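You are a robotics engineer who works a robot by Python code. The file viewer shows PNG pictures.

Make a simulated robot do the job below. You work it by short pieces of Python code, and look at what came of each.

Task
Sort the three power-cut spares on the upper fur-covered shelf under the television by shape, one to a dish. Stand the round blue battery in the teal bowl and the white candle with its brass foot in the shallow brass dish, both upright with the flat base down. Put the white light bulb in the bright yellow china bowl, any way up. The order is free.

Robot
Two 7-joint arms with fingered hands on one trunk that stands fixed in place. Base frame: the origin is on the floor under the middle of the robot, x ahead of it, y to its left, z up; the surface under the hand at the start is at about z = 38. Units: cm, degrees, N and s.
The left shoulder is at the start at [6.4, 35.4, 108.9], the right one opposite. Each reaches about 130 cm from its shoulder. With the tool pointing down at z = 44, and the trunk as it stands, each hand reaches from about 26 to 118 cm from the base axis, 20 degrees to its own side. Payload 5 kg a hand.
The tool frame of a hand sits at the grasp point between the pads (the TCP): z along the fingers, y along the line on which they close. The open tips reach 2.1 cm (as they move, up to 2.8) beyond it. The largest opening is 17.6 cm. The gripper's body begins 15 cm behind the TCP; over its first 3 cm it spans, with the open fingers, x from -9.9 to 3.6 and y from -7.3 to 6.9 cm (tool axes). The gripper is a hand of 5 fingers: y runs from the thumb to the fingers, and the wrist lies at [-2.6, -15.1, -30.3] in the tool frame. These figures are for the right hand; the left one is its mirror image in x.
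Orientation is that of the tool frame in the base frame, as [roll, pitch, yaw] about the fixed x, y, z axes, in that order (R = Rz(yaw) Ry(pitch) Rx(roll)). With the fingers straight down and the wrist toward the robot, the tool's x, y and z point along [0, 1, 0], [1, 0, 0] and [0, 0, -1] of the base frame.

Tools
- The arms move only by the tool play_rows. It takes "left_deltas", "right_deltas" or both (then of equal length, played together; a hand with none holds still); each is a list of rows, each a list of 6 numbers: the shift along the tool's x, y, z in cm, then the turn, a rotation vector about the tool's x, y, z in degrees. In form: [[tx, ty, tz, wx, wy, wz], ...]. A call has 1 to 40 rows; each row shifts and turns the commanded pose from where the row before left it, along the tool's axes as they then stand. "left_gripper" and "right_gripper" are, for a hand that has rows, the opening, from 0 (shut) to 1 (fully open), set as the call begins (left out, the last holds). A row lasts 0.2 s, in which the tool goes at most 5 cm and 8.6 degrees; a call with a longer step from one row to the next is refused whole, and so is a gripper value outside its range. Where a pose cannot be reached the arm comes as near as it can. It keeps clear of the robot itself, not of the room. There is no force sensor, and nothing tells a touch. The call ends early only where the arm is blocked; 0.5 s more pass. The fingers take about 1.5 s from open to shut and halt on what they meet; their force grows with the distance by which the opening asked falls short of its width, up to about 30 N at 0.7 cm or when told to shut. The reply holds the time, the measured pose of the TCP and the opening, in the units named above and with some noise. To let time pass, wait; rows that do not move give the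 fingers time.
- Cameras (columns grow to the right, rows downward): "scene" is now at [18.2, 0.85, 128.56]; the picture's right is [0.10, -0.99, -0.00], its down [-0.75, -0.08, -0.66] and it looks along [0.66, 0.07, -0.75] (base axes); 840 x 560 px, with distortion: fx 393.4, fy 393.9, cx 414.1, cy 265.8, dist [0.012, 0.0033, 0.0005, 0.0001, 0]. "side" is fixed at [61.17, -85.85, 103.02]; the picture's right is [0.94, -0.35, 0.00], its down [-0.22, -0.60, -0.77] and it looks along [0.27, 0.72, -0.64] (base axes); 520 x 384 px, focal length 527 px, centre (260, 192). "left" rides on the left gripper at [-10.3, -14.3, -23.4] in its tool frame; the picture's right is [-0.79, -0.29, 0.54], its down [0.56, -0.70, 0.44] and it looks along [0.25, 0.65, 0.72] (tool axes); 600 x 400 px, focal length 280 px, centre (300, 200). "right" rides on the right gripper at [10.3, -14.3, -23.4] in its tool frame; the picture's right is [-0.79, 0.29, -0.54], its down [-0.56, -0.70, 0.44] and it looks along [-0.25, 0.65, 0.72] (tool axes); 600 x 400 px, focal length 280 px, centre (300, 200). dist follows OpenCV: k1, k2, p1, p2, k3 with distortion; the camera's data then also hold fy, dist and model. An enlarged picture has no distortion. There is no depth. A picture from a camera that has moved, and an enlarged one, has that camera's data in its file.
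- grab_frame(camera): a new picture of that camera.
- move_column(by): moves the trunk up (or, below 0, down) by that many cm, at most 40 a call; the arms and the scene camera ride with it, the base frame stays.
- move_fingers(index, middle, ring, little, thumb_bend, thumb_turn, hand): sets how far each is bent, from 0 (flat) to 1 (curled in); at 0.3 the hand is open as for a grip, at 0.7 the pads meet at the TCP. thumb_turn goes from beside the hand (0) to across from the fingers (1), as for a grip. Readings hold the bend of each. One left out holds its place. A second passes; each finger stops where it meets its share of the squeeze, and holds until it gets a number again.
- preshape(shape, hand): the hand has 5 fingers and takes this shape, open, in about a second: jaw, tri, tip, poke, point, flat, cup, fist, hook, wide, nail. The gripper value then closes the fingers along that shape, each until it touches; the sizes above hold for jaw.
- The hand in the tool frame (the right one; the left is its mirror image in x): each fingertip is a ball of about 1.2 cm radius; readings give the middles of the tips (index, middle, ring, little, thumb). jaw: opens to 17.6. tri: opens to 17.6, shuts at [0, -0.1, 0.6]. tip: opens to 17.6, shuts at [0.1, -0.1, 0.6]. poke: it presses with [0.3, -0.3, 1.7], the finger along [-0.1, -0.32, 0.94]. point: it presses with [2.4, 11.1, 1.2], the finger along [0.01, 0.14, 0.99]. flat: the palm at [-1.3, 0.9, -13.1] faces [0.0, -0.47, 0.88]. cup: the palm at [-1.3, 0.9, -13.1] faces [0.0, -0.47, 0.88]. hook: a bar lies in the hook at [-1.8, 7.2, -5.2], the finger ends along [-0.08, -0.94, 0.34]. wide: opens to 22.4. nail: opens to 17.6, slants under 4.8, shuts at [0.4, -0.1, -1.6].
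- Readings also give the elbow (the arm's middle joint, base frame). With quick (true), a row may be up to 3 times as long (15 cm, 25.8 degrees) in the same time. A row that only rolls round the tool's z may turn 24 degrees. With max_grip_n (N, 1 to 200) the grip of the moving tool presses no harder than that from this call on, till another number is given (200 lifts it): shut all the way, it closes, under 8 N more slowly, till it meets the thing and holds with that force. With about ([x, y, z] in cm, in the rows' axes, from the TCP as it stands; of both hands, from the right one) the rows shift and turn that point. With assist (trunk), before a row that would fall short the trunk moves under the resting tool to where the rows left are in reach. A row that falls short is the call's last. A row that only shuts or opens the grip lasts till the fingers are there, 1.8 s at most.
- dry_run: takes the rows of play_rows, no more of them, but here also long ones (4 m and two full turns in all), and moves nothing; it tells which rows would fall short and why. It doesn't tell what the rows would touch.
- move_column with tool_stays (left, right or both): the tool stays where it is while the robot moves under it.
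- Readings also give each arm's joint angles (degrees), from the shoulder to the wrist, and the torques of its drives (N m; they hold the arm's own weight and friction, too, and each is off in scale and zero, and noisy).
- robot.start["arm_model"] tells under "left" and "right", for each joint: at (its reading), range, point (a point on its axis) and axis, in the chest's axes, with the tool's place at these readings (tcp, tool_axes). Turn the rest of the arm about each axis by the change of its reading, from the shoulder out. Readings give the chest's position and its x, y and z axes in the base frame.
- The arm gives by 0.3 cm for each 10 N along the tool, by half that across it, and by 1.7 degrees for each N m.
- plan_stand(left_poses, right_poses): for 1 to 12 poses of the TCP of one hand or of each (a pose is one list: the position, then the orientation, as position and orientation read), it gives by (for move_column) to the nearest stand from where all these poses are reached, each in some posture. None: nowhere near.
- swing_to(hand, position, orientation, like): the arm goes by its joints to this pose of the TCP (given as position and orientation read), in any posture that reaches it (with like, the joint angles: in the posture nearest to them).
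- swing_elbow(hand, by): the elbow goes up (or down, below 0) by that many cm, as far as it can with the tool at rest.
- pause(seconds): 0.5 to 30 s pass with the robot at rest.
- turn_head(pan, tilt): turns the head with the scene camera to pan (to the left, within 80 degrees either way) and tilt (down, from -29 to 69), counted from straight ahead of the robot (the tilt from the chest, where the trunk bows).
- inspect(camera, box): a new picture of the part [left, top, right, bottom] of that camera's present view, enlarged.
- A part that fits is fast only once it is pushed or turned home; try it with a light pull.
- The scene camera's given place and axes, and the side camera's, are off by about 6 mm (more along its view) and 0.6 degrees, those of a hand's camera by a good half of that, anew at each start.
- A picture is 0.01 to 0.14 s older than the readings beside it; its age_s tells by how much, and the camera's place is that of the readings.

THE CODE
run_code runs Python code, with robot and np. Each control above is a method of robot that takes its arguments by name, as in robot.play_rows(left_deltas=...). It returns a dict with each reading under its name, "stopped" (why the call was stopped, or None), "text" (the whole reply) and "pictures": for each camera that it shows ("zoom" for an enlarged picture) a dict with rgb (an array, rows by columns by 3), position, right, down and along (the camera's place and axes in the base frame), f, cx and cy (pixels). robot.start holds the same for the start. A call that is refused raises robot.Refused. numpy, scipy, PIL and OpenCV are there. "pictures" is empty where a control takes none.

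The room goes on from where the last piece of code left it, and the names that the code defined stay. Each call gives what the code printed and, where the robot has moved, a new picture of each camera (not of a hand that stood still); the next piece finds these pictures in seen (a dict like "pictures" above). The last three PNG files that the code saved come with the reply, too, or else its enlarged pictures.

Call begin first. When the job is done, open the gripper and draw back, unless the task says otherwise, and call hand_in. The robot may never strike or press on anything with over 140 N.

Request:
begin()

```text
The code runs in /workdir/runs/start0.
time_s: 0.0
left_position: [78.15, 30.72, 70.28]
left_orientation: [-179.9, 0.1, 90.0]
left_grip_width: 17.57
left_shape: jaw
left_bend: [0.3, 0.3, 0.3, 0.3, 0.3, 0.97]
left_fingertips: [[-1.07, 9.97, 0.6], [1.95, 10.03, 0.66], [4.82, 10.08, -0.01], [7.47, 9.87, -3.16], [0.01, -10.09, 0.41]]
left_joint angles: [37.9, 13.1, -11.7, 118.2, 11.0, -105.2, 16.9]
left_joint torques: [49.3, 2.21, 12.72, 16.78, -1.79, 6.31, 0.01]
left_elbow: [32.39, 46.22, 67.41]
right_position: [84.63, -34.83, 63.18]
right_orientation: [179.9, 0.1, 90.0]
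right_grip_width: 17.55
right_shape: jaw
right_bend: [0.3, 0.3, 0.3, 0.3, 0.3, 0.97]
right_fingertips: [[1.11, 10.0, 0.57], [-1.85, 10.07, 0.71], [-4.82, 10.05, -0.01], [-7.59, 9.8, -3.21], [-0.07, -10.1, 0.4]]
right_joint angles: [39.6, 23.1, -18.0, 106.1, 18.9, -90.3, 22.4]
right_joint torques: [59.32, 9.91, 19.85, 30.14, -1.98, 5.03, 0.23]
right_elbow: [32.44, -53.82, 70.16]
trunk travel left (down, up): [-25.0, 55.1]
chest position: [6.03, 0.04, 109.61]
chest axes: [[0.9816, -0.0004, -0.1909], [0.0004, 1.0, 0.0], [0.1909, -0.0001, 0.9816]]
head pan, tilt: [5.9, 47.8]
at 0 s; pictures: scene, right, left, side
```

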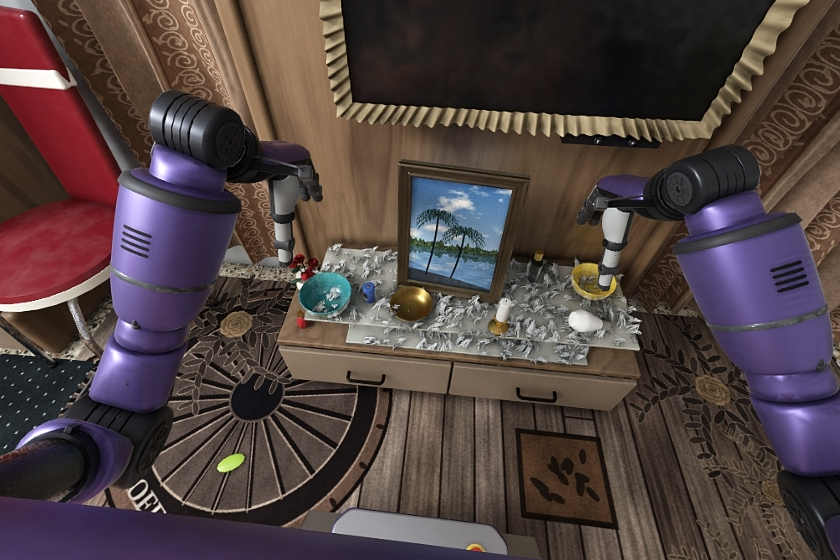

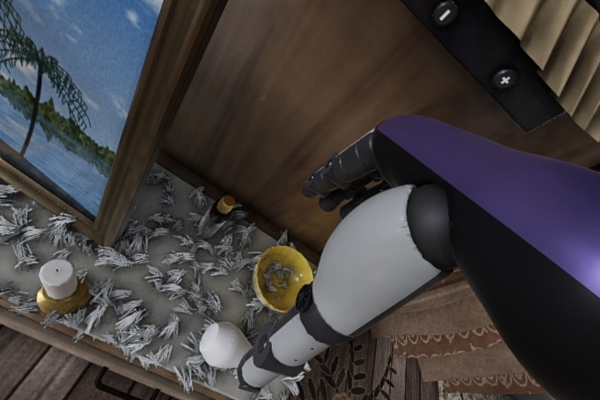

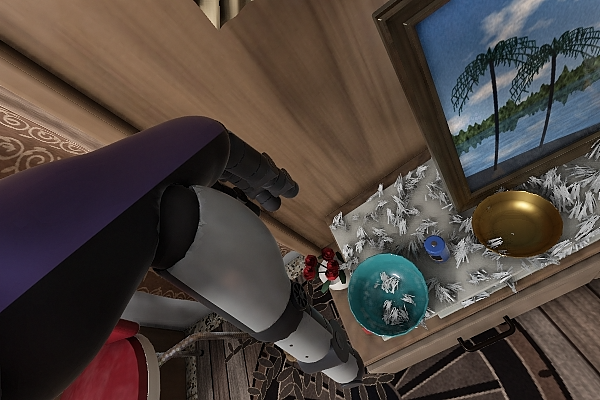

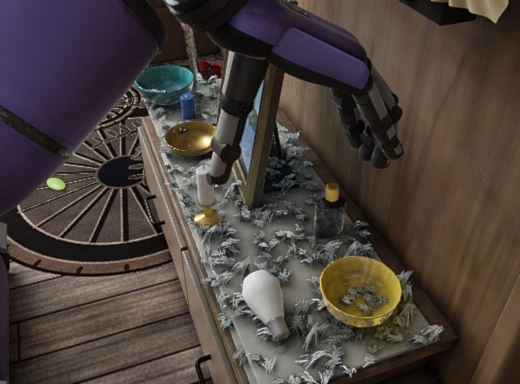

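```python
import numpy as np, cv2
from PIL import Image
print(robot.start.keys())
for k,v in robot.start['pictures'].items():
    print(k,{a:(b if a!='rgb' else b.shape) for a,b in v.items()})
print(robot.start['arm_model'])
z1=robot.inspect(camera='scene',box=[280,230,450,345])
z2=robot.inspect(camera='scene',box=[475,235,650,350])
z3=robot.inspect(camera='side',box=[120,50,290,175])
```

```text
dict_keys(['stopped', 'text', 'time_s', 'left_position', 'left_orientation', 'left_grip_width', 'left_shape', 'left_bend', 'left_fingertips', 'left_joint angles', 'left_joint torques', 'left_elbow', 'right_position', 'right_orientation', 'right_grip_width', 'right_shape', 'right_bend', 'right_fingertips', 'right_joint angles', 'right_joint torques', 'right_elbow', 'trunk travel left (down, up)', 'chest position', 'chest axes', 'head pan, tilt', 'pictures', 'arm_model'])
scene {'position': array([ 18.2 ,   0.85, 128.56]), 'right': array([ 0.1019, -0.9948, -0.0015]), 'down': array([-0.746 , -0.0754, -0.6617]), 'along': array([ 0.6581,  0.0685, -0.7498]), 'f': 393.4, 'cx': 414.1, 'cy': 265.8, 'fy': 393.9, 'dist': array([0.012 , 0.0033, 0.0005, 0.0001, 0.    ]), 'model': 'radial', 'age_s': 0.042, 'rgb': (560, 840, 3)}
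right {'position': array([ 70.35, -24.47,  86.56]), 'right': array([ 0.2871, -0.7907,  0.5407]), 'down': array([-0.7024, -0.5576, -0.4424]), 'along': array([ 0.6513, -0.2528, -0.7154]), 'f': 280.4, 'cx': 300.0, 'cy': 200.0, 'age_s': 0.038, 'rgb': (400, 600, 3)}
left {'position': array([63.81, 20.5 , 93.57]), 'right': array([-0.2894, -0.7906, -0.5397]), 'down': array([-0.7019,  0.5586, -0.4419]), 'along': array([ 0.6507,  0.251 , -0.7166]), 'f': 280.4, 'cx': 300.0, 'cy': 200.0, 'age_s': 0.02, 'rgb': (400, 600, 3)}
side {'position': array([ 61.17, -85.85, 103.02]), 'right': array([ 0.9365, -0.3507,  0.    ]), 'down': array([-0.223 , -0.5956, -0.7717]), 'along': array([ 0.2706,  0.7227, -0.636 ]), 'f': 527.0, 'cx': 260.0, 'cy': 192.0, 'age_s': 0.018, 'rgb': (384, 520, 3)}
{'left': {'at': [37.9, 13.11, -11.66, 118.18, 10.98, -105.23, 16.9], 'range': [[-66.0, 170.0], [-23.0, 147.0], [-147.0, 147.0], [2.0, 144.0], [-164.0, 164.0], [-115.0, 115.0], [-172.0, 172.0]], 'point': [[0.53, 26.84, -0.66], [0.53, 35.41, -0.66], [9.66, 38.81, -12.04], [33.86, 46.02, -36.47], [43.27, 42.27, -25.14], [56.15, 33.48, 2.04], [60.29, 33.48, -1.59]], 'axis': [[0.0, -1.0, 0.0], [0.7801, 0.0, 0.6256], [-0.6093, -0.2269, 0.7598], [-0.0186, -0.9538, -0.2998], [-0.411, 0.2806, -0.8674], [-0.1918, -0.9568, -0.2187], [-0.752, 0.0001, 0.6591]], 'slides': [False, False, False, False, False, False, False], 'tcp': [77.08, 30.85, -24.52], 'tool_axes': [[0.0002, 1.0, 0.0001], [0.979, -0.0002, 0.2039], [0.2039, 0.0001, -0.979]]}, 'right': {'at': [39.57, 23.06, -17.97, 106.13, 18.88, -90.28, 22.42], 'range': [[-66.0, 170.0], [-23.0, 147.0], [-147.0, 147.0], [2.0, 144.0], [-164.0, 164.0], [-115.0, 115.0], [-172.0, 172.0]], 'point': [[0.53, -26.84, -0.67], [0.53, -35.41, -0.67], [9.46, -41.28, -11.16], [33.25,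 -53.92, -33.72], [45.1, -49.39, -25.36], [64.08, -37.44, -3.47], [68.21, -37.44, -7.09]], 'axis': [[0.0, -1.0, 0.0], [-0.7616, 0.0, -0.6481], [0.5963, -0.3917, -0.7007], [-0.0065, -0.8752, 0.4837], [0.6055, 0.3815, 0.6985], [0.2513, -0.9244, 0.287], [0.7522, -0.0002, -0.659]], 'slides': [False, False, False, False, False, False, False], 'tcp': [85.01, -34.82, -30.02], 'tool_axes': [[0.0001, 1.0, -0.0001], [0.9789, -0.0001, 0.2041], [0.2041, -0.0001, -0.9789]]}}
at 0 s; pictures: 002_zoom.png, 003_zoom.png, 004_zoom.png
```

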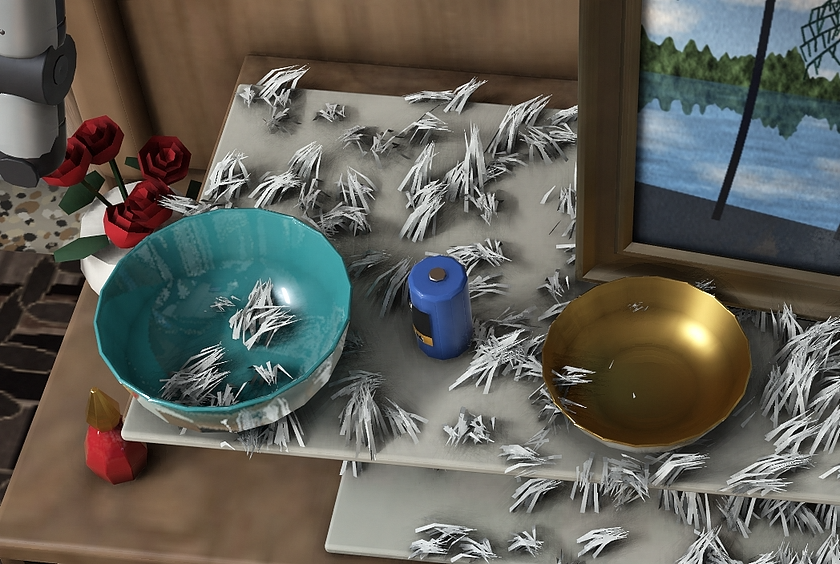

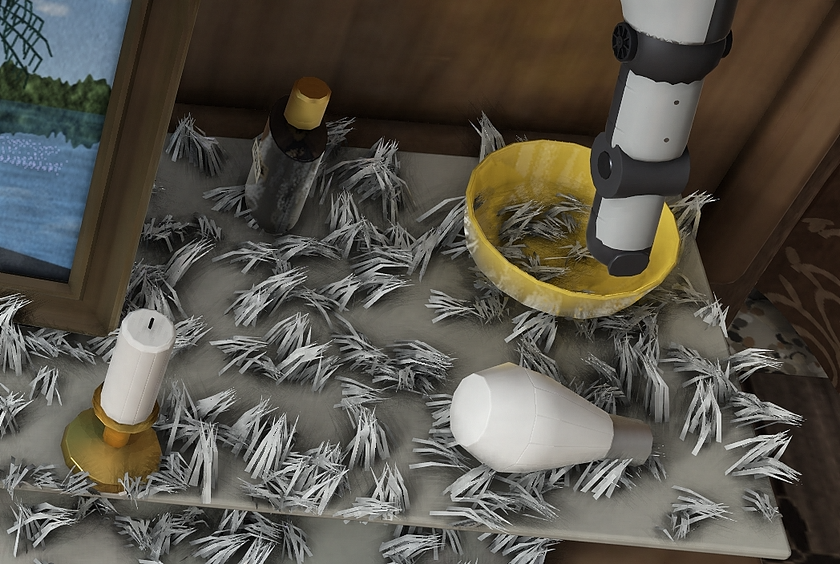

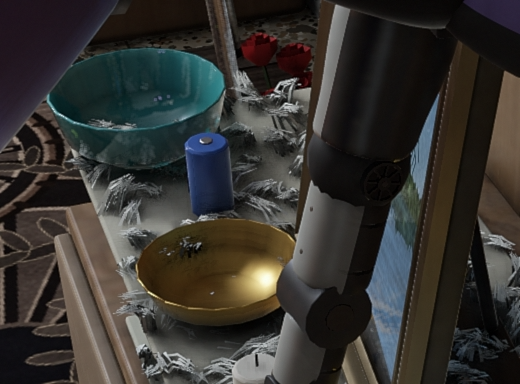

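```python
def zp(z): return z['pictures']['zoom']
Z1,Z2,Z3=zp(z1),zp(z2),zp(z3)
S=robot.start['pictures']
def ray(c,u,v):
    if 'dist' in c and c.get('dist') is not None and np.any(c['dist']):
        K=np.array([[c['f'],0,c['cx']],[0,c.get('fy',c['f']),c['cy']],[0,0,1]])
        x,y=cv2.undistortPoints(np.array([[[u,v]]],float),K,np.array(c['dist']))[0,0]
    else:
        x=(u-c['cx'])/c['f'];y=(v-c['cy'])/c.get('fy',c['f'])
    d=x*np.array(c['right'])+y*np.array(c['down'])+np.array(c['along'])
    return np.array(c['position'],float),d/np.linalg.norm(d)
def tri(*obs):
    A=np.zeros((3,3));b=np.zeros(3);R=[]
    for c,u,v in obs:
        o,d=ray(c,u,v);M=np.eye(3)-np.outer(d,d);A+=M;b+=M@o;R.append((o,M))
    p=np.linalg.solve(A,b)
    return p.round(2),[round(float(np.linalg.norm(M@(p-o))),2) for o,M in R]
def onz(c,u,v,z):
    o,d=ray(c,u,v);return (o+d*(z-o[2])/d[2]).round(2)
def proj(c,p):
    q=np.array(p,float)-c['position'];x=q@c['right']/(q@c['along']);y=q@c['down']/(q@c['along'])
    if 'dist' in c and c.get('dist') is not None:
        k1,k2,p1,p2,k3=c['dist'];r=x*x+y*y;f=1+k1*r+k2*r*r+k3*r**3
        x,y=x*f+2*p1*x*y+p2*(r+2*x*x),y*f+p1*(r+2*y*y)+2*p2*x*y
    return np.array([c['cx']+c['f']*x,c['cy']+c.get('fy',c['f'])*y])
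Z4=zp(robot.inspect(camera='left',box=[330,170,570,350]))
Z5=zp(robot.inspect(camera='right',box=[20,180,340,400]))
Z6=zp(robot.inspect(camera='side',box=[180,150,440,350]))
for Z in (Z1,Z4): print({a:(b if a!='rgb' else b.shape) for a,b in Z.items()})
```

```text
{'position': array([ 18.2 ,   0.85, 128.56]), 'right': array([ 0.1019, -0.9948, -0.0015]), 'down': array([-0.746 , -0.0754, -0.6617]), 'along': array([ 0.6581,  0.0685, -0.7498]), 'f': 1934.0, 'cx': 660.8, 'cy': 175.7, 'age_s': 0.042, 'rgb': (564, 840, 3)}
{'position': array([63.81, 20.5 , 93.57]), 'right': array([-0.2894, -0.7906, -0.5397]), 'down': array([-0.7019,  0.5586, -0.4419]), 'along': array([ 0.6507,  0.251 , -0.7166]), 'f': 623.1, 'cx': -33.3, 'cy': 66.7, 'age_s': 0.02, 'rgb': (400, 600, 3)}
at 0 s; pictures: 005_zoom.png, 006_zoom.png, 007_zoom.png
```

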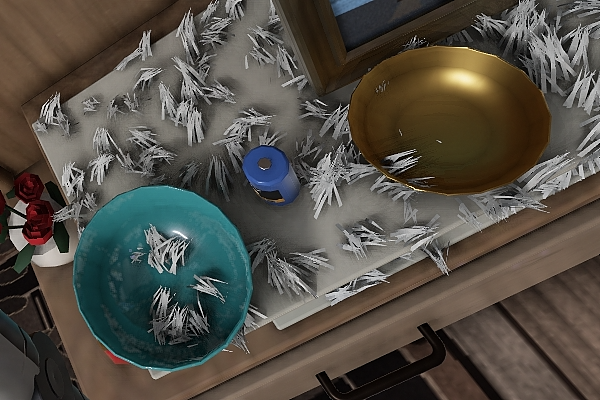

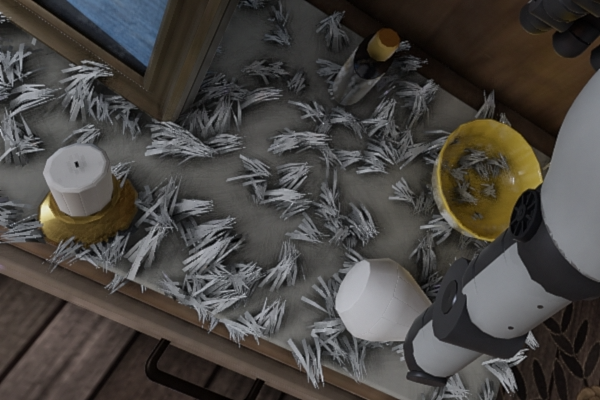

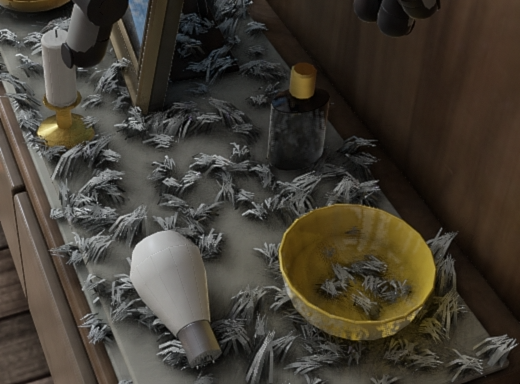

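```python
print('batt top',tri((Z1,437,274),(Z3,206,141),(Z4,265,164)))
print('candle top',tri((Z2,150,327),(Z5,77,167),(Z6,56,35)))
print('bottle cap',tri((Z2,311,88),(Z5,387,38),(Z6,303,68)))
print('frame right foot',tri((Z2,110,336),(Z5,162,121),(Z6,144,113)))
print('frame left foot',tri((Z1,578,280),(Z4,320,95)))
print('bulb tip', tri((Z2,653,442),(Z6,205,359)))
from scipy.optimize import least_squares
def fitcircle(obs,x0):
    def res(x):
        r=[]
        for c,pts in obs:
            for u,v in pts:
                o,d=ray(c,u,v);p=o+d*(x[2]-o[2])/d[2]
                r.append(np.hypot(p[0]-x[0],p[1]-x[1])-x[3])
        return r
    s=least_squares(res,x0);return s.x.round(2),np.round(s.fun,2)
print('teal',fitcircle([(Z1,[(95,322),(130,250),(232,209),(322,232),(351,290),(330,360),(260,405),(200,412),(135,393)]),(Z4,[(73,270),(100,208),(160,186),(220,210),(251,270),(235,335),(165,370),(100,342)]),(Z3,[(48,98),(80,60),(140,48),(205,58),(225,82),(195,117),(130,134),(70,124)])],[80,25,45,7]))
print('brass',fitcircle([(Z1,[(542,360),(570,303),(650,277),(725,305),(751,365),(720,425),(650,447),(575,425)]),(Z4,[(349,115),(385,60),(450,46),(520,70),(551,120),(520,178),(455,194),(385,173)]),(Z3,[(136,268),(165,230),(230,219),(280,230),(220,311),(160,298)])],[80,7,42,7]))
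print('yellow',fitcircle([(Z2,[(466,205),(485,160),(540,140),(590,147),(680,240),(650,285),(590,299),(520,277),(480,242)]),(Z5,[(435,175),(452,132),(487,119),(525,140),(445,210),(490,241)]),(Z6,[(279,255),(300,217),(355,203),(410,225),(436,270),(415,310),(365,324),(305,302)])],[90,-38,44,7]))
```

```text
batt top (array([83.  , 19.25, 44.34]), [0.98, 0.43, 0.68])
candle top (array([ 77.15, -16.02,  49.87]), [0.62, 0.55, 0.16])
bottle cap (array([ 96.3 , -26.42,  48.56]), [0.61, 0.47, 0.15])
frame right foot (array([ 84.96, -15.91,  38.29]), [0.59, 0.75, 0.35])
frame left foot (array([85.83, 12.35, 42.41]), [0.37, 0.37])
bulb tip (array([ 79.98, -44.98,  39.7 ]), [0.37, 0.37])
teal (array([80.49, 30.85, 43.16,  7.09]), array([ 0.8 ,  1.26,  0.85,  0.11, -0.8 , -0.92, -0.83, -0.6 , -0.04,
       -0.87, -0.47,  0.02,  0.56,  0.77,  0.61, -0.02, -0.58,  0.09,
        0.06, -0.3 , -0.33, -0.38, -0.06,  0.59,  0.49]))
brass (array([80.81,  7.31, 41.25,  5.82]), array([ 0.88,  1.06,  0.55, -0.23, -0.89, -0.84, -0.5 ,  0.28, -0.69,
       -0.17,  0.27,  0.56,  0.58,  0.3 , -0.23, -0.69,  0.14,  0.06,
       -0.54, -0.5 ,  0.4 ,  0.18]))
yellow (array([ 93.42, -42.58,  42.49,   6.02]), array([ 0.34,  0.44,  0.57,  0.49, -0.38, -0.78, -0.44, -0.04,  0.25,
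       -0.02, -0.65, -0.65, -0.15,  0.35,  0.67,  0.07, -0.14, -0.16,
       -0.22, -0.07,  0.07,  0.25,  0.21]))
at 0 s; pictures: none, as the robot has not moved
```

```python
print('frame TL',tri((S['scene'],399,162),(S['left'],373,15)))
Z7=zp(robot.inspect(camera='scene',box=[330,100,600,320]))
Z8=zp(robot.inspect(camera='side',box=[150,0,450,230]))
Z9=zp(robot.inspect(camera='left',box=[300,0,600,230]))
print('shelf back left',tri((Z1,245,56),(Z4,22,108)))
print('fur back left',tri((Z1,238,84),(Z4,33,127)))
print('fur front left',tri((Z1,122,435),(Z4,152,377)))
print('rose',tri((Z1,165,157),(Z4,28,185)), tri((Z1,150,203),(Z4,38,210)))
print('tv button',tri((S['scene'],629,141),(S['right'],506,79)),tri((S['scene'],598,139),(S['right'],445,12)))
```

```text
frame TL (array([91.99, 11.8 , 78.42]), [0.18, 0.18])
shelf back left (array([98.74, 34.19, 45.24]), [0.51, 0.51])
fur back left (array([95.99, 33.89, 45.6 ]), [0.48, 0.48])
fur front left (array([74.08, 35.46, 40.33]), [0.7, 0.7])
rose (array([93.73, 38.38, 40.98]), [0.7, 0.7]) (array([92.36, 39.46, 38.11]), [0.76, 0.76])
tv button (array([ 96.09, -36.76,  83.84]), [0.73, 0.73]) (array([ 97.32, -30.38,  83.54]), [0.21, 0.21])
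at 0 s; pictures: 008_zoom.png, 009_zoom.png, 010_zoom.png
```

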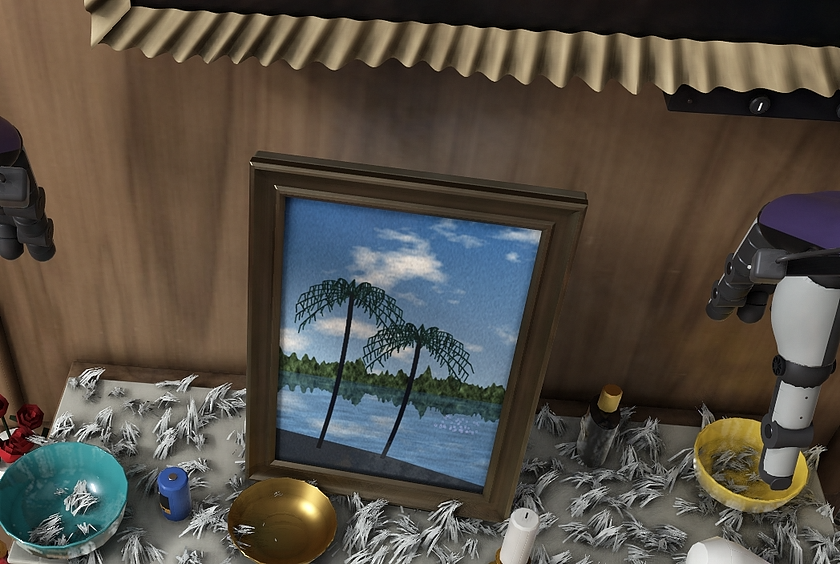

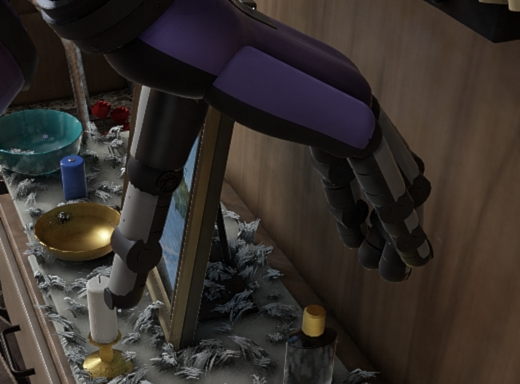

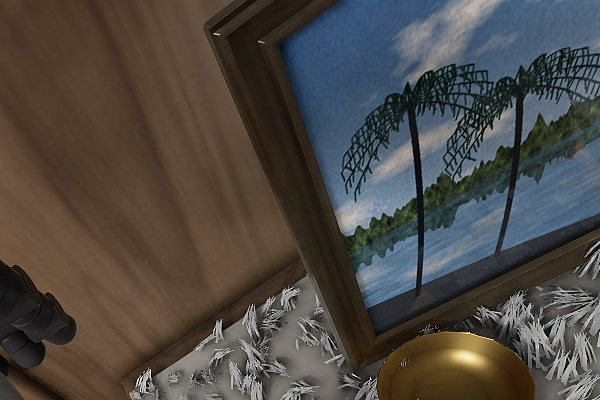

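```python
from scipy.spatial.transform import Rotation as Rot
ST=dict(robot.start)
def upd(r):
    for k,v in r.items():
        if k!='pictures': ST[k]=v
    if r.get('stopped'): print('STOPPED',r['stopped'])
    return r
def pose(h): return np.array(ST[h+'_position'],float),Rot.from_euler('xyz',ST[h+'_orientation'],degrees=True)
def RD(yaw=0,tx=0,ty=0):
    # default fingers-down, turned by yaw about base z; then tilts about base x / y
    return Rot.from_euler('y',ty,degrees=True)*Rot.from_euler('x',tx,degrees=True)*Rot.from_euler('xyz',[180,0,90+yaw],degrees=True)
def mkrows(p0,R0,p1,R1,step=3.0,astep=6.0):
    p1=np.array(p1,float);rv=(R0.inv()*R1).as_rotvec()
    n=int(max(1,np.ceil(np.linalg.norm(p1-p0)/step),np.ceil(np.degrees(np.linalg.norm(rv))/astep)))
    rows=[]
    for i in range(n):
        Ri=R0*Rot.from_rotvec(rv*i/n)
        rows.append([float(a) for a in list(Ri.inv().apply((p1-p0)/n))+list(np.degrees(rv/n))])
    return rows
CMD={}
def show(h):
    print(h,ST[h+'_position'],ST[h+'_orientation'],'w',ST[h+'_grip_width'],'q',ST[h+'_joint angles'],'elbow',ST[h+'_elbow'])
def go(h,p,R=None,step=3.0,astep=6.0,dry=False,**kw):
    p0,R0=pose(h)
    if R is None: R=CMD.get(h,(p0,R0))[1]
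    rows=mkrows(p0,R0,p,R,step,astep)
    if dry:
        print(robot.dry_run(**{h+'_deltas':rows})['text']);return
    for i in range(0,len(rows),40):
        r=upd(robot.play_rows(**{h+'_deltas':rows[i:i+40]},**kw))
        if r.get('stopped'): break
    CMD[h]=(np.array(p,float),R)
    show(h);return r
def grab(c): return list(robot.grab_frame(camera=c)['pictures'].values())[0]
r=upd(robot.preshape(shape='tri',hand='left'));print(r['text'])
r=upd(robot.preshape(shape='tri',hand='right'));print(r['text'])
```

```text
time_s: 0.9
left_position: [77.99, 30.8, 70.27]
left_orientation: [-179.9, 0.0, 90.1]
left_grip_width: 17.39
left_shape: tri
left_bend: [0.31, 0.3, 0.93, 0.93, 0.31, 0.97]
left_fingertips: [[-1.6, 9.93, 0.62], [1.53, 9.95, 0.73], [4.38, -1.44, -8.89], [6.45, -1.53, -10.01], [0.01, -10.09, 0.41]]
left_joint angles: [38.0, 13.1, -11.7, 118.2, 10.8, -105.4, 17.0]
left_joint torques: [47.76, 2.86, 12.68, 17.29, -1.78, 6.16, -0.15]
left_elbow: [32.39, 46.22, 67.41]
right_position: [84.6, -34.84, 63.21]
right_orientation: [-180.0, 0.1, 90.0]
right_grip_width: 17.55
right_shape: jaw
right_bend: [0.3, 0.3, 0.3, 0.3, 0.3, 0.97]
right_fingertips: [[1.11, 10.0, 0.57], [-1.85, 10.07, 0.71], [-4.82, 10.05, -0.01], [-7.59, 9.8, -3.21], [-0.07, -10.1, 0.4]]
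right_joint angles: [39.6, 23.1, -18.0, 106.1, 18.9, -90.4, 22.4]
right_joint torques: [58.85, 8.77, 19.68, 29.51, -1.96, 5.12, 0.24]
right_elbow: [32.32, -53.83, 70.29]
trunk travel left (down, up): [-25.0, 55.1]
chest position: [6.03, 0.03, 109.61]
chest axes: [[0.9816, -0.0004, -0.1909], [0.0004, 1.0, 0.0], [0.1909, -0.0001, 0.9816]]
head pan, tilt: [5.9, 47.8]
time_s: 1.8
left_position: [77.99, 30.82, 70.22]
left_orientation: [-179.9, 0.1, 90.0]
left_grip_width: 17.39
left_shape: tri
left_bend: [0.31, 0.3, 0.95, 0.96, 0.3, 0.97]
left_fingertips: [[-1.6, 9.93, 0.62], [1.53, 9.95, 0.73], [4.37, -1.34, -9.65], [6.4, -1.41, -10.84], [-0.02, -10.2, 0.41]]
left_joint angles: [38.0, 13.1, -11.7, 118.2, 11.0, -105.3, 16.9]
left_joint torques: [48.93, 3.28, 12.1, 16.24, -1.77, 6.28, 0.0]
left_elbow: [32.39, 46.22, 67.41]
right_position: [84.7, -34.9, 63.31]
right_orientation: [-180.0, 0.2, 89.9]
right_grip_width: 17.38
right_shape: tri
right_bend: [0.31, 0.3, 0.93, 0.93, 0.31, 0.97]
right_fingertips: [[1.52, 9.9, 0.58], [-1.49, 10.01, 0.64], [-4.38, -1.5, -8.89], [-6.41, -1.61, -9.98], [-0.07, -10.1, 0.4]]
right_joint angles: [39.6, 23.0, -18.0, 106.2, 18.8, -90.5, 22.5]
right_joint torques: [59.5, 8.79, 19.43, 28.65, -1.85, 4.9, -0.01]
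right_elbow: [32.32, -53.83, 70.29]
trunk travel left (down, up): [-25.0, 55.1]
chest position: [6.03, 0.04, 109.61]
chest axes: [[0.9816, -0.0004, -0.1909], [0.0004, 1.0, 0.0], [0.1909, -0.0001, 0.9816]]
head pan, tilt: [5.9, 47.8]
at 2 s; pictures: scene, side
```

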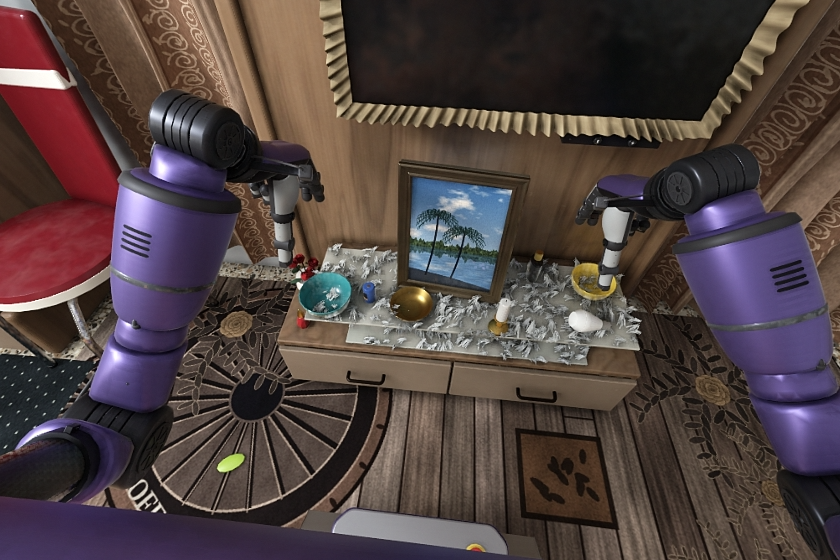

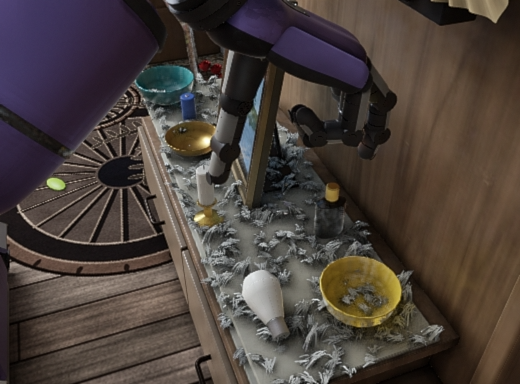

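```python
VIEWS=[]
def addview(h):
    r=robot.grab_frame(camera=h); upd(r); c=r['pictures'][h]; VIEWS.append((h,c)); return c
for h in ('left','right'): VIEWS.append((h,S[h]))
go('left',[66,30,64],RD(0),left_gripper=0.35); robot.pause(seconds=0.5); addview('left')
go('right',[68,-30,64],RD(0),right_gripper=0.35); robot.pause(seconds=0.5); addview('right')
print(ST['left_fingertips'],ST['right_fingertips'],ST['left_bend'])
```

```text
left [66.07, 29.99, 63.97] [179.5, 0.0, 90.1] w 8.29 q [21.7, 15.0, -12.4, 132.7, 7.6, -103.0, 19.8] elbow [19.56, 47.46, 62.32]
right [67.77, -29.9, 63.92] [179.1, 0.0, 89.8] w 6.88 q [26.2, 24.4, -19.4, 130.6, 13.5, -100.2, 30.5] elbow [22.18, -54.91, 65.54]
[[-1.5, 4.27, 0.74], [1.57, 4.34, 0.73], [4.31, -1.17, -9.75], [6.45, -1.38, -10.87], [-0.11, -4.52, 0.42]] [[1.47, 4.42, 0.65], [-1.63, 4.53, 0.72], [-4.36, -1.15, -9.67], [-6.37, -1.42, -10.84], [-0.02, -5.03, 0.59]] [0.56, 0.56, 0.95, 0.96, 0.56, 1.0]
at 6 s; pictures: scene, right, left, side
```

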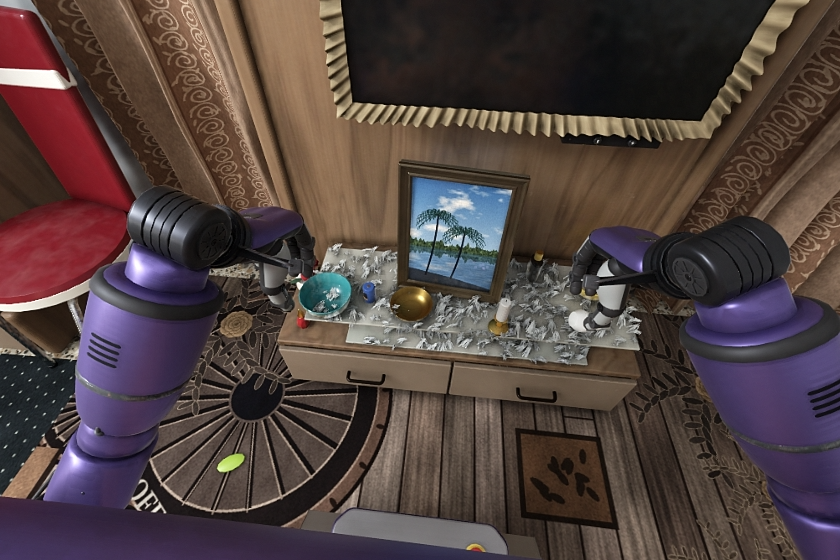

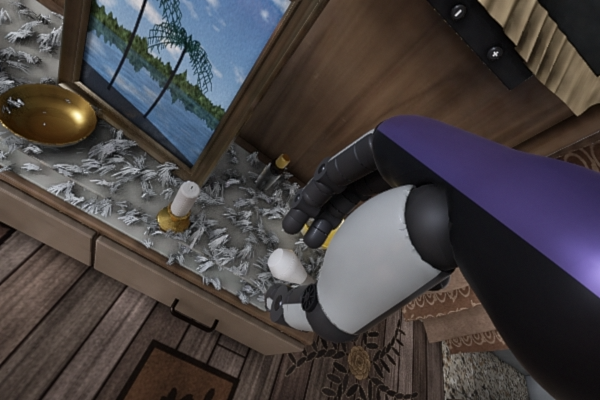

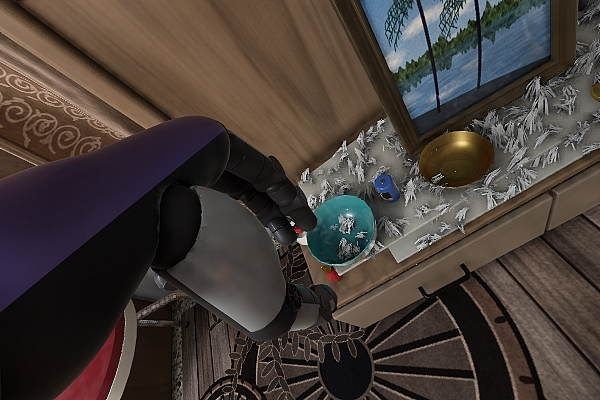

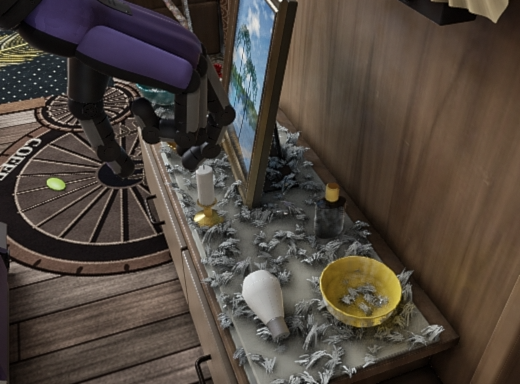

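```python
def view_at(h,p,R):
    go(h,p,R); upd(robot.pause(seconds=0.6)); return addview(h)
L=[];Rv=[]
L.append(view_at('left',[70,42,56],RD(-15)))
L.append(view_at('left',[68,16,58],RD(30)))
L.append(view_at('left',[68,26,54],RD(10,0,-15)))
go('left',[66,34,62],RD(0))
Rv.append(view_at('right',[70,-45,56],RD(10)))
Rv.append(view_at('right',[68,-28,58],RD(-35)))
Rv.append(view_at('right',[68,-8,58],RD(-10)))
Rv.append(view_at('right',[68,-22,56],RD(0,0,-15)))
go('right',[66,-34,62],RD(0))
Image.fromarray(np.hstack([c['rgb'] for c in L])).save('L.png')
Image.fromarray(np.vstack([np.hstack([c['rgb'] for c in Rv[:2]]),np.hstack([c['rgb'] for c in Rv[2:]])])).save('R.png')
```

```text
left [69.9, 41.95, 56.17] [-180.0, 0.1, 75.1] w 6.2 q [16.6, 25.8, -0.1, 119.4, 30.8, -84.8, -0.3] elbow [15.3, 56.8, 64.75]
left [67.8, 15.95, 57.88] [180.0, -0.1, 120.0] w 6.2 q [27.2, 2.8, -34.8, 118.0, -23.3, -111.3, 52.7] elbow [24.15, 35.83, 62.13]
left [67.98, 25.97, 54.07] [165.3, 2.8, 99.2] w 6.2 q [13.1, 25.3, -30.9, 128.2, -13.2, -78.4, 49.6] elbow [12.04, 55.05, 63.14]
left [66.01, 34.07, 61.87] [179.9, -0.1, 90.1] w 6.2 q [23.5, 34.3, -19.5, 131.6, 20.2, -94.4, 35.6] elbow [19.33, 62.69, 68.84]
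right [69.78, -44.96, 55.84] [-179.8, 0.1, 99.9] w 6.08 q [15.9, 36.6, -5.5, 119.5, 33.0, -78.9, 12.4] elbow [14.08, -64.71, 69.0]
right [68.15, -28.15, 58.18] [180.0, -0.4, 55.0] w 6.08 q [24.7, 10.9, -25.8, 122.9, -17.1, -110.5, 52.2] elbow [22.08, -43.64, 61.94]
right [68.03, -8.03, 57.82] [179.8, 0.7, 80.1] w 6.12 q [29.8, 3.9, -40.3, 116.8, -14.0, -104.5, 44.4] elbow [26.11, -36.57, 62.41]
right [67.87, -21.95, 56.12] [165.1, 0.0, 90.4] w 6.12 q [16.8, 25.6, -33.9, 129.2, -9.0, -78.3, 42.3] elbow [14.4, -55.38, 63.71]
right [65.91, -33.95, 61.81] [179.7, -0.7, 90.1] w 6.12 q [22.4, 33.9, -18.5, 131.7, 20.3, -93.6, 35.1] elbow [18.62, -62.2, 68.72]
at 28 s; pictures: scene, right, left, side, L.png, R.png
```

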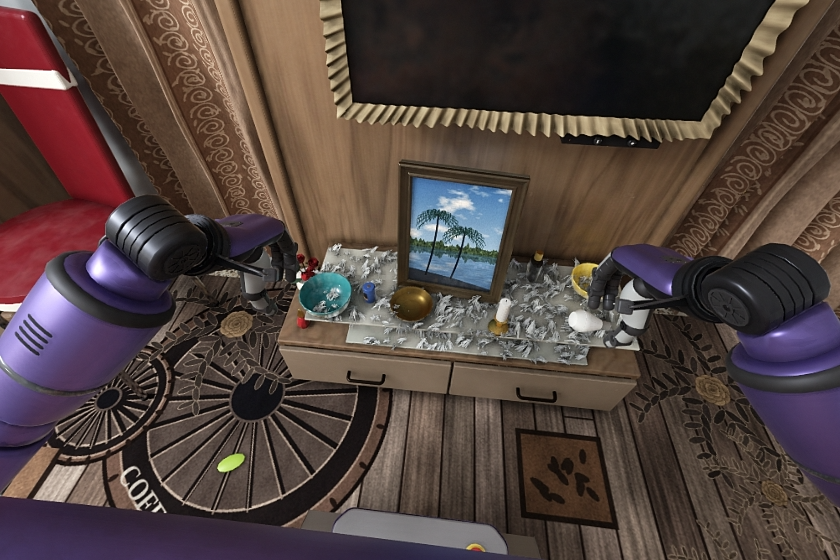

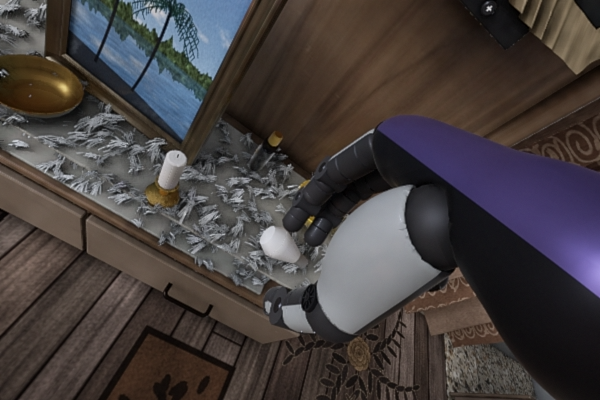

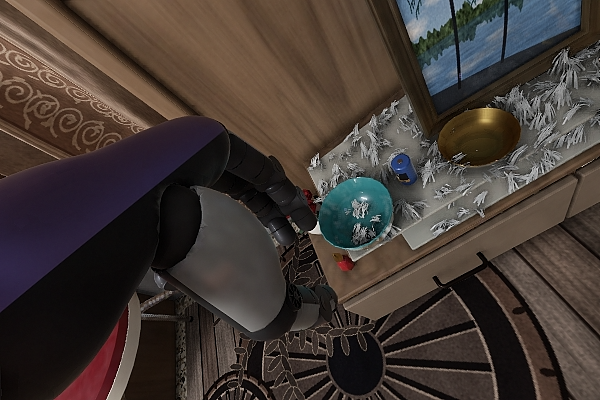

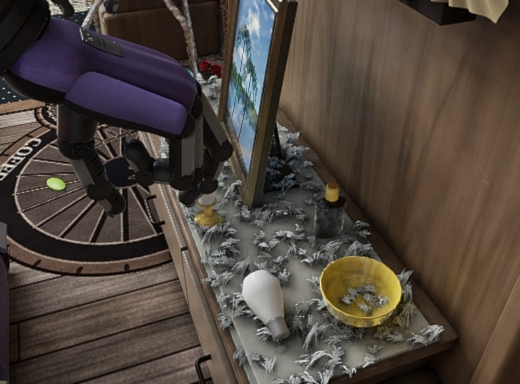

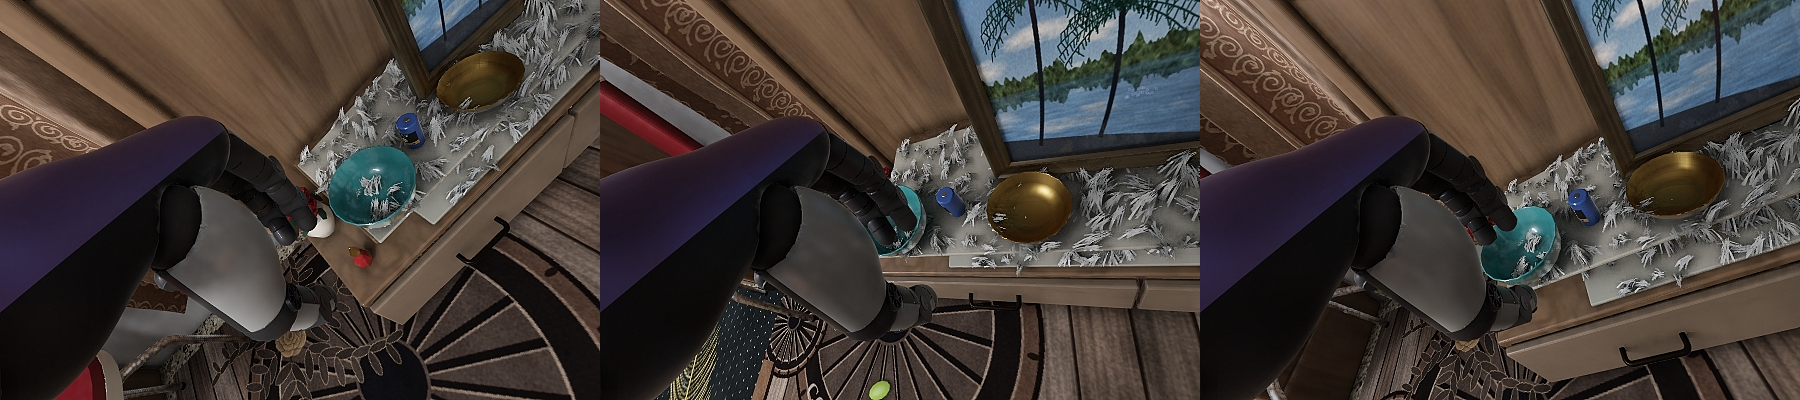

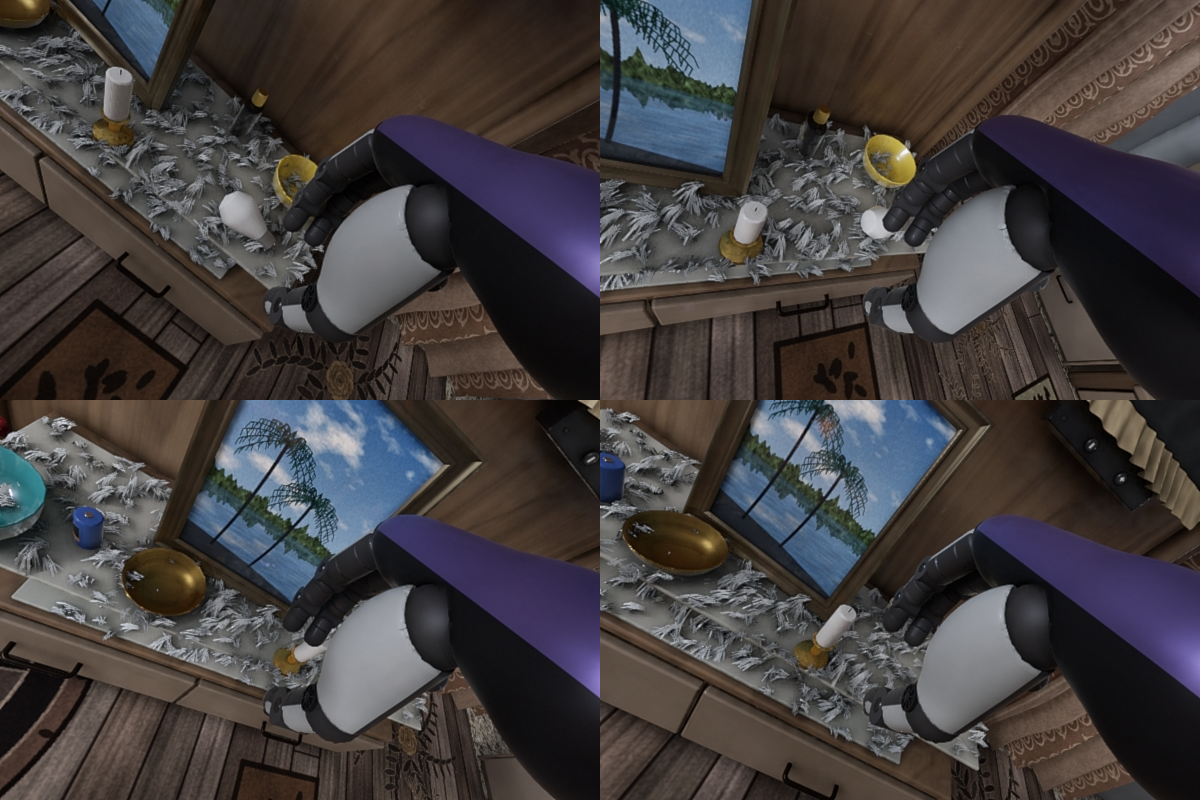

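```python
ALL=list(VIEWS)+[('left',seen['left']),('right',seen['right']),('scene',S['scene']),('scene',Z1),('scene',Z2),('scene',Z7),('side',S['side']),('side',Z6),('side',Z3),('left',Z4),('right',Z5)]
sift=cv2.SIFT_create(4000,contrastThreshold=0.02)
def feats(h,c):
    g=cv2.cvtColor(c['rgb'],cv2.COLOR_RGB2GRAY);g=cv2.resize(g,None,fx=2,fy=2,interpolation=cv2.INTER_CUBIC)
    m=np.full(g.shape,255,np.uint8)
    if h in('left','right') and abs(c['f']-280.4)<1:
        poly=np.array([(0,170),(170,110),(230,110),(325,205),(345,300),(320,340),(250,350),(170,330),(130,400),(0,400)])
        if h=='right': poly[:,0]=600-poly[:,0]
        cv2.fillPoly(m,[poly*2],0)
    k,d=sift.detectAndCompute(g,m)
    return np.array([((p.pt[0]+0.5)/2-0.5,(p.pt[1]+0.5)/2-0.5) for p in k]),d
F=[feats(h,c) for h,c in ALL]
def ncoord(c,uv):
    K=np.array([[c['f'],0,c['cx']],[0,c.get('fy',c['f']),c['cy']],[0,0,1]])
    return cv2.undistortPoints(np.array(uv,float).reshape(-1,1,2),K,np.array(c['dist']) if c.get('dist') is not None else None).reshape(-1,2)
def Rc(c): 
    M=np.array([c['right'],c['down'],c['along']]).T;U,_,Vt=np.linalg.svd(M);return U@Vt
N=[ncoord(c,f[0]) for (h,c),f in zip(ALL,F)]
bf=cv2.BFMatcher()
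M=[]
for i in range(len(ALL)):
    for j in range(i+1,len(ALL)):
        oi,oj=np.array(ALL[i][1]['position']),np.array(ALL[j][1]['position'])
        if np.linalg.norm(oi-oj)<5: continue
        mm=[a for a,b in bf.knnMatch(F[i][1],F[j][1],k=2) if a.distance<0.72*b.distance]
        if not mm: continue
        a=np.array([m.queryIdx for m in mm]);b=np.array([m.trainIdx for m in mm])
        di=np.c_[N[i][a],np.ones(len(a))]@Rc(ALL[i][1]).T;dj=np.c_[N[j][b],np.ones(len(a))]@Rc(ALL[j][1]).T
        di/=np.linalg.norm(di,axis=1)[:,None];dj/=np.linalg.norm(dj,axis=1)[:,None]
        n=np.cross(di,dj);nn=np.linalg.norm(n,axis=1);dist=np.abs(n@(oj-oi))/nn
        t=np.einsum('ij,ij->i',np.cross(oj-oi,dj),n)/nn**2
        P=oi+di*t[:,None]
        ok=(dist<2.5)&(t>20)&(P[:,2]>-8)&(P[:,2]<100)&(P[:,0]<125)&(P[:,0]>30)
        if ok.sum()>=6: M.append((i,j,a[ok],b[ok]))
print(len(M),sum(len(m[2]) for m in M))
from collections import Counter
cn=Counter()
for i,j,a,b in M: cn[(ALL[i][0],ALL[j][0])]+=len(a)
print(cn)
```

```text
116 8910
Counter({('right', 'right'): 4088, ('left', 'left'): 2556, ('left', 'scene'): 888, ('right', 'scene'): 630, ('left', 'right'): 280, ('right', 'side'): 148, ('left', 'side'): 119, ('scene', 'left'): 71, ('right', 'left'): 52, ('scene', 'side'): 27, ('scene', 'right'): 26, ('side', 'right'): 25})
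at 28 s; pictures: none, as the robot has not moved
```

```python
names=['left','right','scene','side']
# per-pose noise groups
gid=[];gp=[]
for h,c in ALL:
    for k,(hh,pp) in enumerate(gp):
        if hh==h and np.linalg.norm(pp-c['position'])<0.05: gid.append(k);break
    else: gp.append((h,np.array(c['position'])));gid.append(len(gp)-1)
def campose(x,i):
    h,c=ALL[i];m=x[6*names.index(h):][:6]+x[24+6*gid[i]:][:6]
    R=Rc(c);return np.array(c['position'])+R@m[:3],R@Rot.from_rotvec(np.radians(m[3:])).as_matrix()
sig=np.r_[[.35]*3,[.35]*3,[.35]*3,[.35]*3,[.6,.6,.9],[.6]*3,[.6,.6,.9],[.6]*3,np.tile([.06]*3+[.08]*3,len(gp))]
def epi(x):
    C=[campose(x,i) for i in range(len(ALL))];out=[]
    for i,j,a,b in M:
        (oi,Ri),(oj,Rj)=C[i],C[j];t=oj-oi;t=t/np.linalg.norm(t)
        T=np.array([[0,-t[2],t[1]],[t[2],0,-t[0]],[-t[1],t[0],0]]);E=Ri.T@T@Rj
        xi=np.c_[N[i][a],np.ones(len(a))];xj=np.c_[N[j][b],np.ones(len(a))]
        Ej=xj@E.T;Ei=xi@E
        out.append(np.einsum('ij,ij->i',xi,Ej)/np.sqrt((Ej[:,:2]**2).sum(1)/ALL[i][1]['f']**2+(Ei[:,:2]**2).sum(1)/ALL[j][1]['f']**2))
    return np.concatenate(out)
x=np.zeros(len(sig))
for sc in (4,1.5,0.6):
    def res(x):
        e=epi(x)/sc;return np.r_[np.sign(e)*np.sqrt(np.log1p(e*e))*0.5,x/sig]
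    x=least_squares(res,x,max_nfev=15).x
    print(sc,np.median(np.abs(epi(x))),np.round(x[:24].reshape(4,6),2))
print(np.round(x[24:].reshape(-1,6),2))
XB=x.copy()
def fix(h,c,extra=None):
    m=XB[6*names.index(h):][:6].copy()
    for k,(hh,pp) in enumerate(gp):
        if hh==h and np.linalg.norm(pp-c['position'])<0.02: m+=XB[24+6*k:][:6];break
    R=Rc(c);R2=R@Rot.from_rotvec(np.radians(m[3:])).as_matrix();d=dict(c)
    d.update(position=np.array(c['position'])+R@m[:3],right=R2[:,0],down=R2[:,1],along=R2[:,2]);return d
z1,z2,z3,z4,z5,z6,z7,z8,z9=[fix(h,c) for h,c in [('scene',Z1),('scene',Z2),('side',Z3),('left',Z4),('right',Z5),('side',Z6),('scene',Z7),('side',Z8),('left',Z9)]]
print('batt top',tri((z1,437,274),(z3,206,141),(z4,265,164)))
print('candle top',tri((z2,150,327),(z5,77,167),(z6,56,35)))
print('bottle cap',tri((z2,311,88),(z5,387,38),(z6,303,68)))
print('frame right foot',tri((z2,110,336),(z5,162,121),(z6,144,113)))
```

```text
4 0.17478847811018933 [[-0.19 -0.01 -0.07 -0.11  0.21  0.16]
 [ 0.17  0.06  0.13  0.22  0.09  0.02]
 [ 0.22  0.18  0.06 -0.23  0.48 -0.31]
 [ 0.05 -0.14 -0.02  0.13 -0.22 -0.13]]
1.5 0.11864847668199782 [[-0.24  0.04 -0.08 -0.14  0.3   0.19]
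 [ 0.19  0.11  0.17  0.24  0.07 -0.02]
 [ 0.3   0.12  0.06 -0.3   0.44 -0.37]
 [ 0.05 -0.12 -0.19  0.22 -0.28 -0.24]]
0.6 0.1075495426628486 [[-0.24  0.08 -0.09 -0.14  0.32  0.18]
 [ 0.18  0.12  0.18  0.22  0.08 -0.05]
 [ 0.34  0.09  0.05 -0.34  0.43 -0.39]
 [ 0.11 -0.   -0.48  0.27 -0.29 -0.29]]
[[ 0.02  0.   -0.11 -0.03 -0.02 -0.05]
 [ 0.    0.01 -0.   -0.04  0.02 -0.  ]
 [ 0.   -0.03  0.05  0.07 -0.04  0.05]
 [ 0.   -0.    0.    0.02  0.04 -0.03]
 [-0.   -0.   -0.03 -0.    0.02 -0.02]
 [-0.02 -0.03 -0.    0.05 -0.01 -0.02]
 [-0.04  0.08  0.06 -0.06  0.01  0.01]
 [-0.    0.01  0.03 -0.03 -0.03  0.04]
 [ 0.   -0.02 -0.01  0.05  0.05 -0.01]
 [ 0.02  0.02  0.04 -0.02  0.04 -0.01]
 [-0.02 -0.01 -0.01  0.03 -0.06 -0.05]
 [ 0.03 -0.01  0.02 -0.03  0.05  0.04]
 [ 0.01 -0.01 -0.05  0.   -0.06  0.07]
 [ 0.    0.    0.   -0.01  0.01 -0.01]
 [ 0.   -0.   -0.    0.   -0.01 -0.01]]
batt top (array([82.18, 18.67, 45.01]), [0.02, 0.01, 0.02])
candle top (array([ 76.65, -16.72,  50.74]), [0.06, 0.08, 0.06])
bottle cap (array([ 95.46, -26.94,  49.57]), [0.04, 0.05, 0.09])
frame right foot (array([ 84.3 , -16.66,  39.42]), [0.21, 0.36, 0.32])
at 28 s; pictures: none, as the robot has not moved
```

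```python
sc,sl,sr,sd=[fix(h,S[h]) for h in('scene','left','right','side')]
print('teal',fitcircle([(z1,[(95,322),(130,250),(232,209),(322,232),(351,290),(330,360),(260,405),(200,412),(135,393)]),(z4,[(73,270),(100,208),(160,186),(220,210),(251,270),(235,335),(165,370),(100,342)]),(z3,[(48,98),(80,60),(140,48),(205,58),(225,82),(195,117),(130,134),(70,124)])],[80,25,45,7]))
print('brass',fitcircle([(z1,[(542,360),(570,303),(650,277),(725,305),(751,365),(720,425),(650,447),(575,425)]),(z4,[(349,115),(385,60),(450,46),(520,70),(551,120),(520,178),(455,194),(385,173)]),(z3,[(136,268),(165,230),(230,219),(280,230),(220,311),(160,298)])],[80,7,42,7]))
print('yellow',fitcircle([(z2,[(466,205),(485,160),(540,140),(590,147),(680,240),(650,285),(590,299),(520,277),(480,242)]),(z5,[(435,175),(452,132),(487,119),(525,140),(445,210),(490,241)]),(z6,[(279,255),(300,217),(355,203),(410,225),(436,270),(415,310),(365,324),(305,302)])],[90,-38,44,7]))
print('frame left foot',tri((z1,578,280),(z4,320,95)))
print('frame TL',tri((z7,252,163),(z9,207,30)))
r6=fix('right',Rv[2]); r7=fix('right',Rv[3]);r4=fix('right',Rv[0]);r5=fix('right',Rv[1])
print('frame TR',tri((z7,586,204),(r6,481,61),(r7,388,26)))
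print('bulb tip', tri((z2,653,442),(z6,205,359)))
print('shelf back left',tri((z1,245,56),(z4,22,108)))
print('fur back left',tri((z1,238,84),(z4,33,127)))
print('fur front left',tri((z1,122,435),(z4,152,377)))
print('rose',tri((z1,165,157),(z4,28,185),(z3,295,55)), tri((z1,150,203),(z4,38,210),(z3,258,43)))
print('tv button',tri((sc,629,141),(sr,506,79),(r7,522,78)),tri((sc,598,139),(sr,445,12),(r7,492,45)))
# wall/shelf point cloud
PC=[]
for i,j,a,b in M:
    ci,cj=fix(*ALL[i]),fix(*ALL[j])
    if np.linalg.norm(ci['position']-cj['position'])<14: continue
    for u,v in zip(F[i][0][a],F[j][0][b]):
        p,e=tri((ci,*u),(cj,*v))
        if max(e)<0.08: PC.append(p)
PC=np.array(PC);print(len(PC))
pic=PC[(PC[:,1]>-14)&(PC[:,1]<9)&(PC[:,2]>46)&(PC[:,0]<95)]
A=np.c_[np.ones(len(pic)),pic[:,1],pic[:,2]-40];print('picture plane',np.linalg.lstsq(A,pic[:,0],rcond=None)[0])
w=PC[(PC[:,0]>97)&(PC[:,2]>45)&(abs(PC[:,1])<50)];print(np.round(w[:30],1))
```

```text
teal (array([79.33, 29.93, 44.34,  6.98]), array([-0.11, -0.05, -0.12,  0.04, -0.1 ,  0.18,  0.13, -0.01, -0.05,
       -0.03,  0.04, -0.13, -0.15, -0.16, -0.17, -0.19, -0.07, -0.14,
        0.25,  0.19,  0.2 , -0.04, -0.05,  0.37,  0.18]))
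brass (array([79.88,  6.88, 42.12,  5.72]), array([-0.03, -0.02, -0.07,  0.02,  0.03,  0.15,  0.02,  0.05,  0.01,
        0.03, -0.05, -0.1 , -0.09, -0.03, -0.1 , -0.08, -0.05,  0.25,
       -0.03,  0.04,  0.19, -0.14]))
yellow (array([ 92.7 , -42.96,  43.47,   5.97]), array([-0.08, -0.27, -0.09,  0.06,  0.09, -0.14,  0.06,  0.14,  0.11,
        0.11, -0.1 , -0.08, -0.01,  0.11, -0.03, -0.13, -0.07,  0.18,
        0.15,  0.1 , -0.  , -0.01, -0.12]))
frame left foot (array([87.01, 11.61, 39.37]), [0.03, 0.03])
frame TL (array([93.46, 11.15, 76.77]), [0.28, 0.28])
frame TR (array([ 90.48, -17.4 ,  76.59]), [0.24, 0.07, 0.28])
bulb tip (array([ 79.22, -45.65,  40.92]), [0.03, 0.03])
shelf back left (array([103.19,  35.49,  38.94]), [0.01, 0.01])
fur back left (array([99.51, 34.9 , 40.19]), [0.06, 0.06])
fur front left (array([74.25, 35.37, 38.4 ]), [0.03, 0.03])
rose (array([93.92, 37.98, 40.37]), [0.81, 0.04, 0.82]) (array([90.2 , 37.63, 41.68]), [1.61, 0.15, 1.49])
tv button (array([ 95.83, -37.3 ,  83.84]), [0.49, 0.28, 0.21]) (array([ 96.14, -30.62,  83.82]), [0.06, 0.12, 0.1])
6778
picture plane [86.61981564  0.10712839  0.15788105]
[[103.2 -10.   48.2]
 [ 99.7   4.9  49.2]
 [104.3 -45.6  85.6]]
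at 28 s; pictures: none, as the robot has not moved
```

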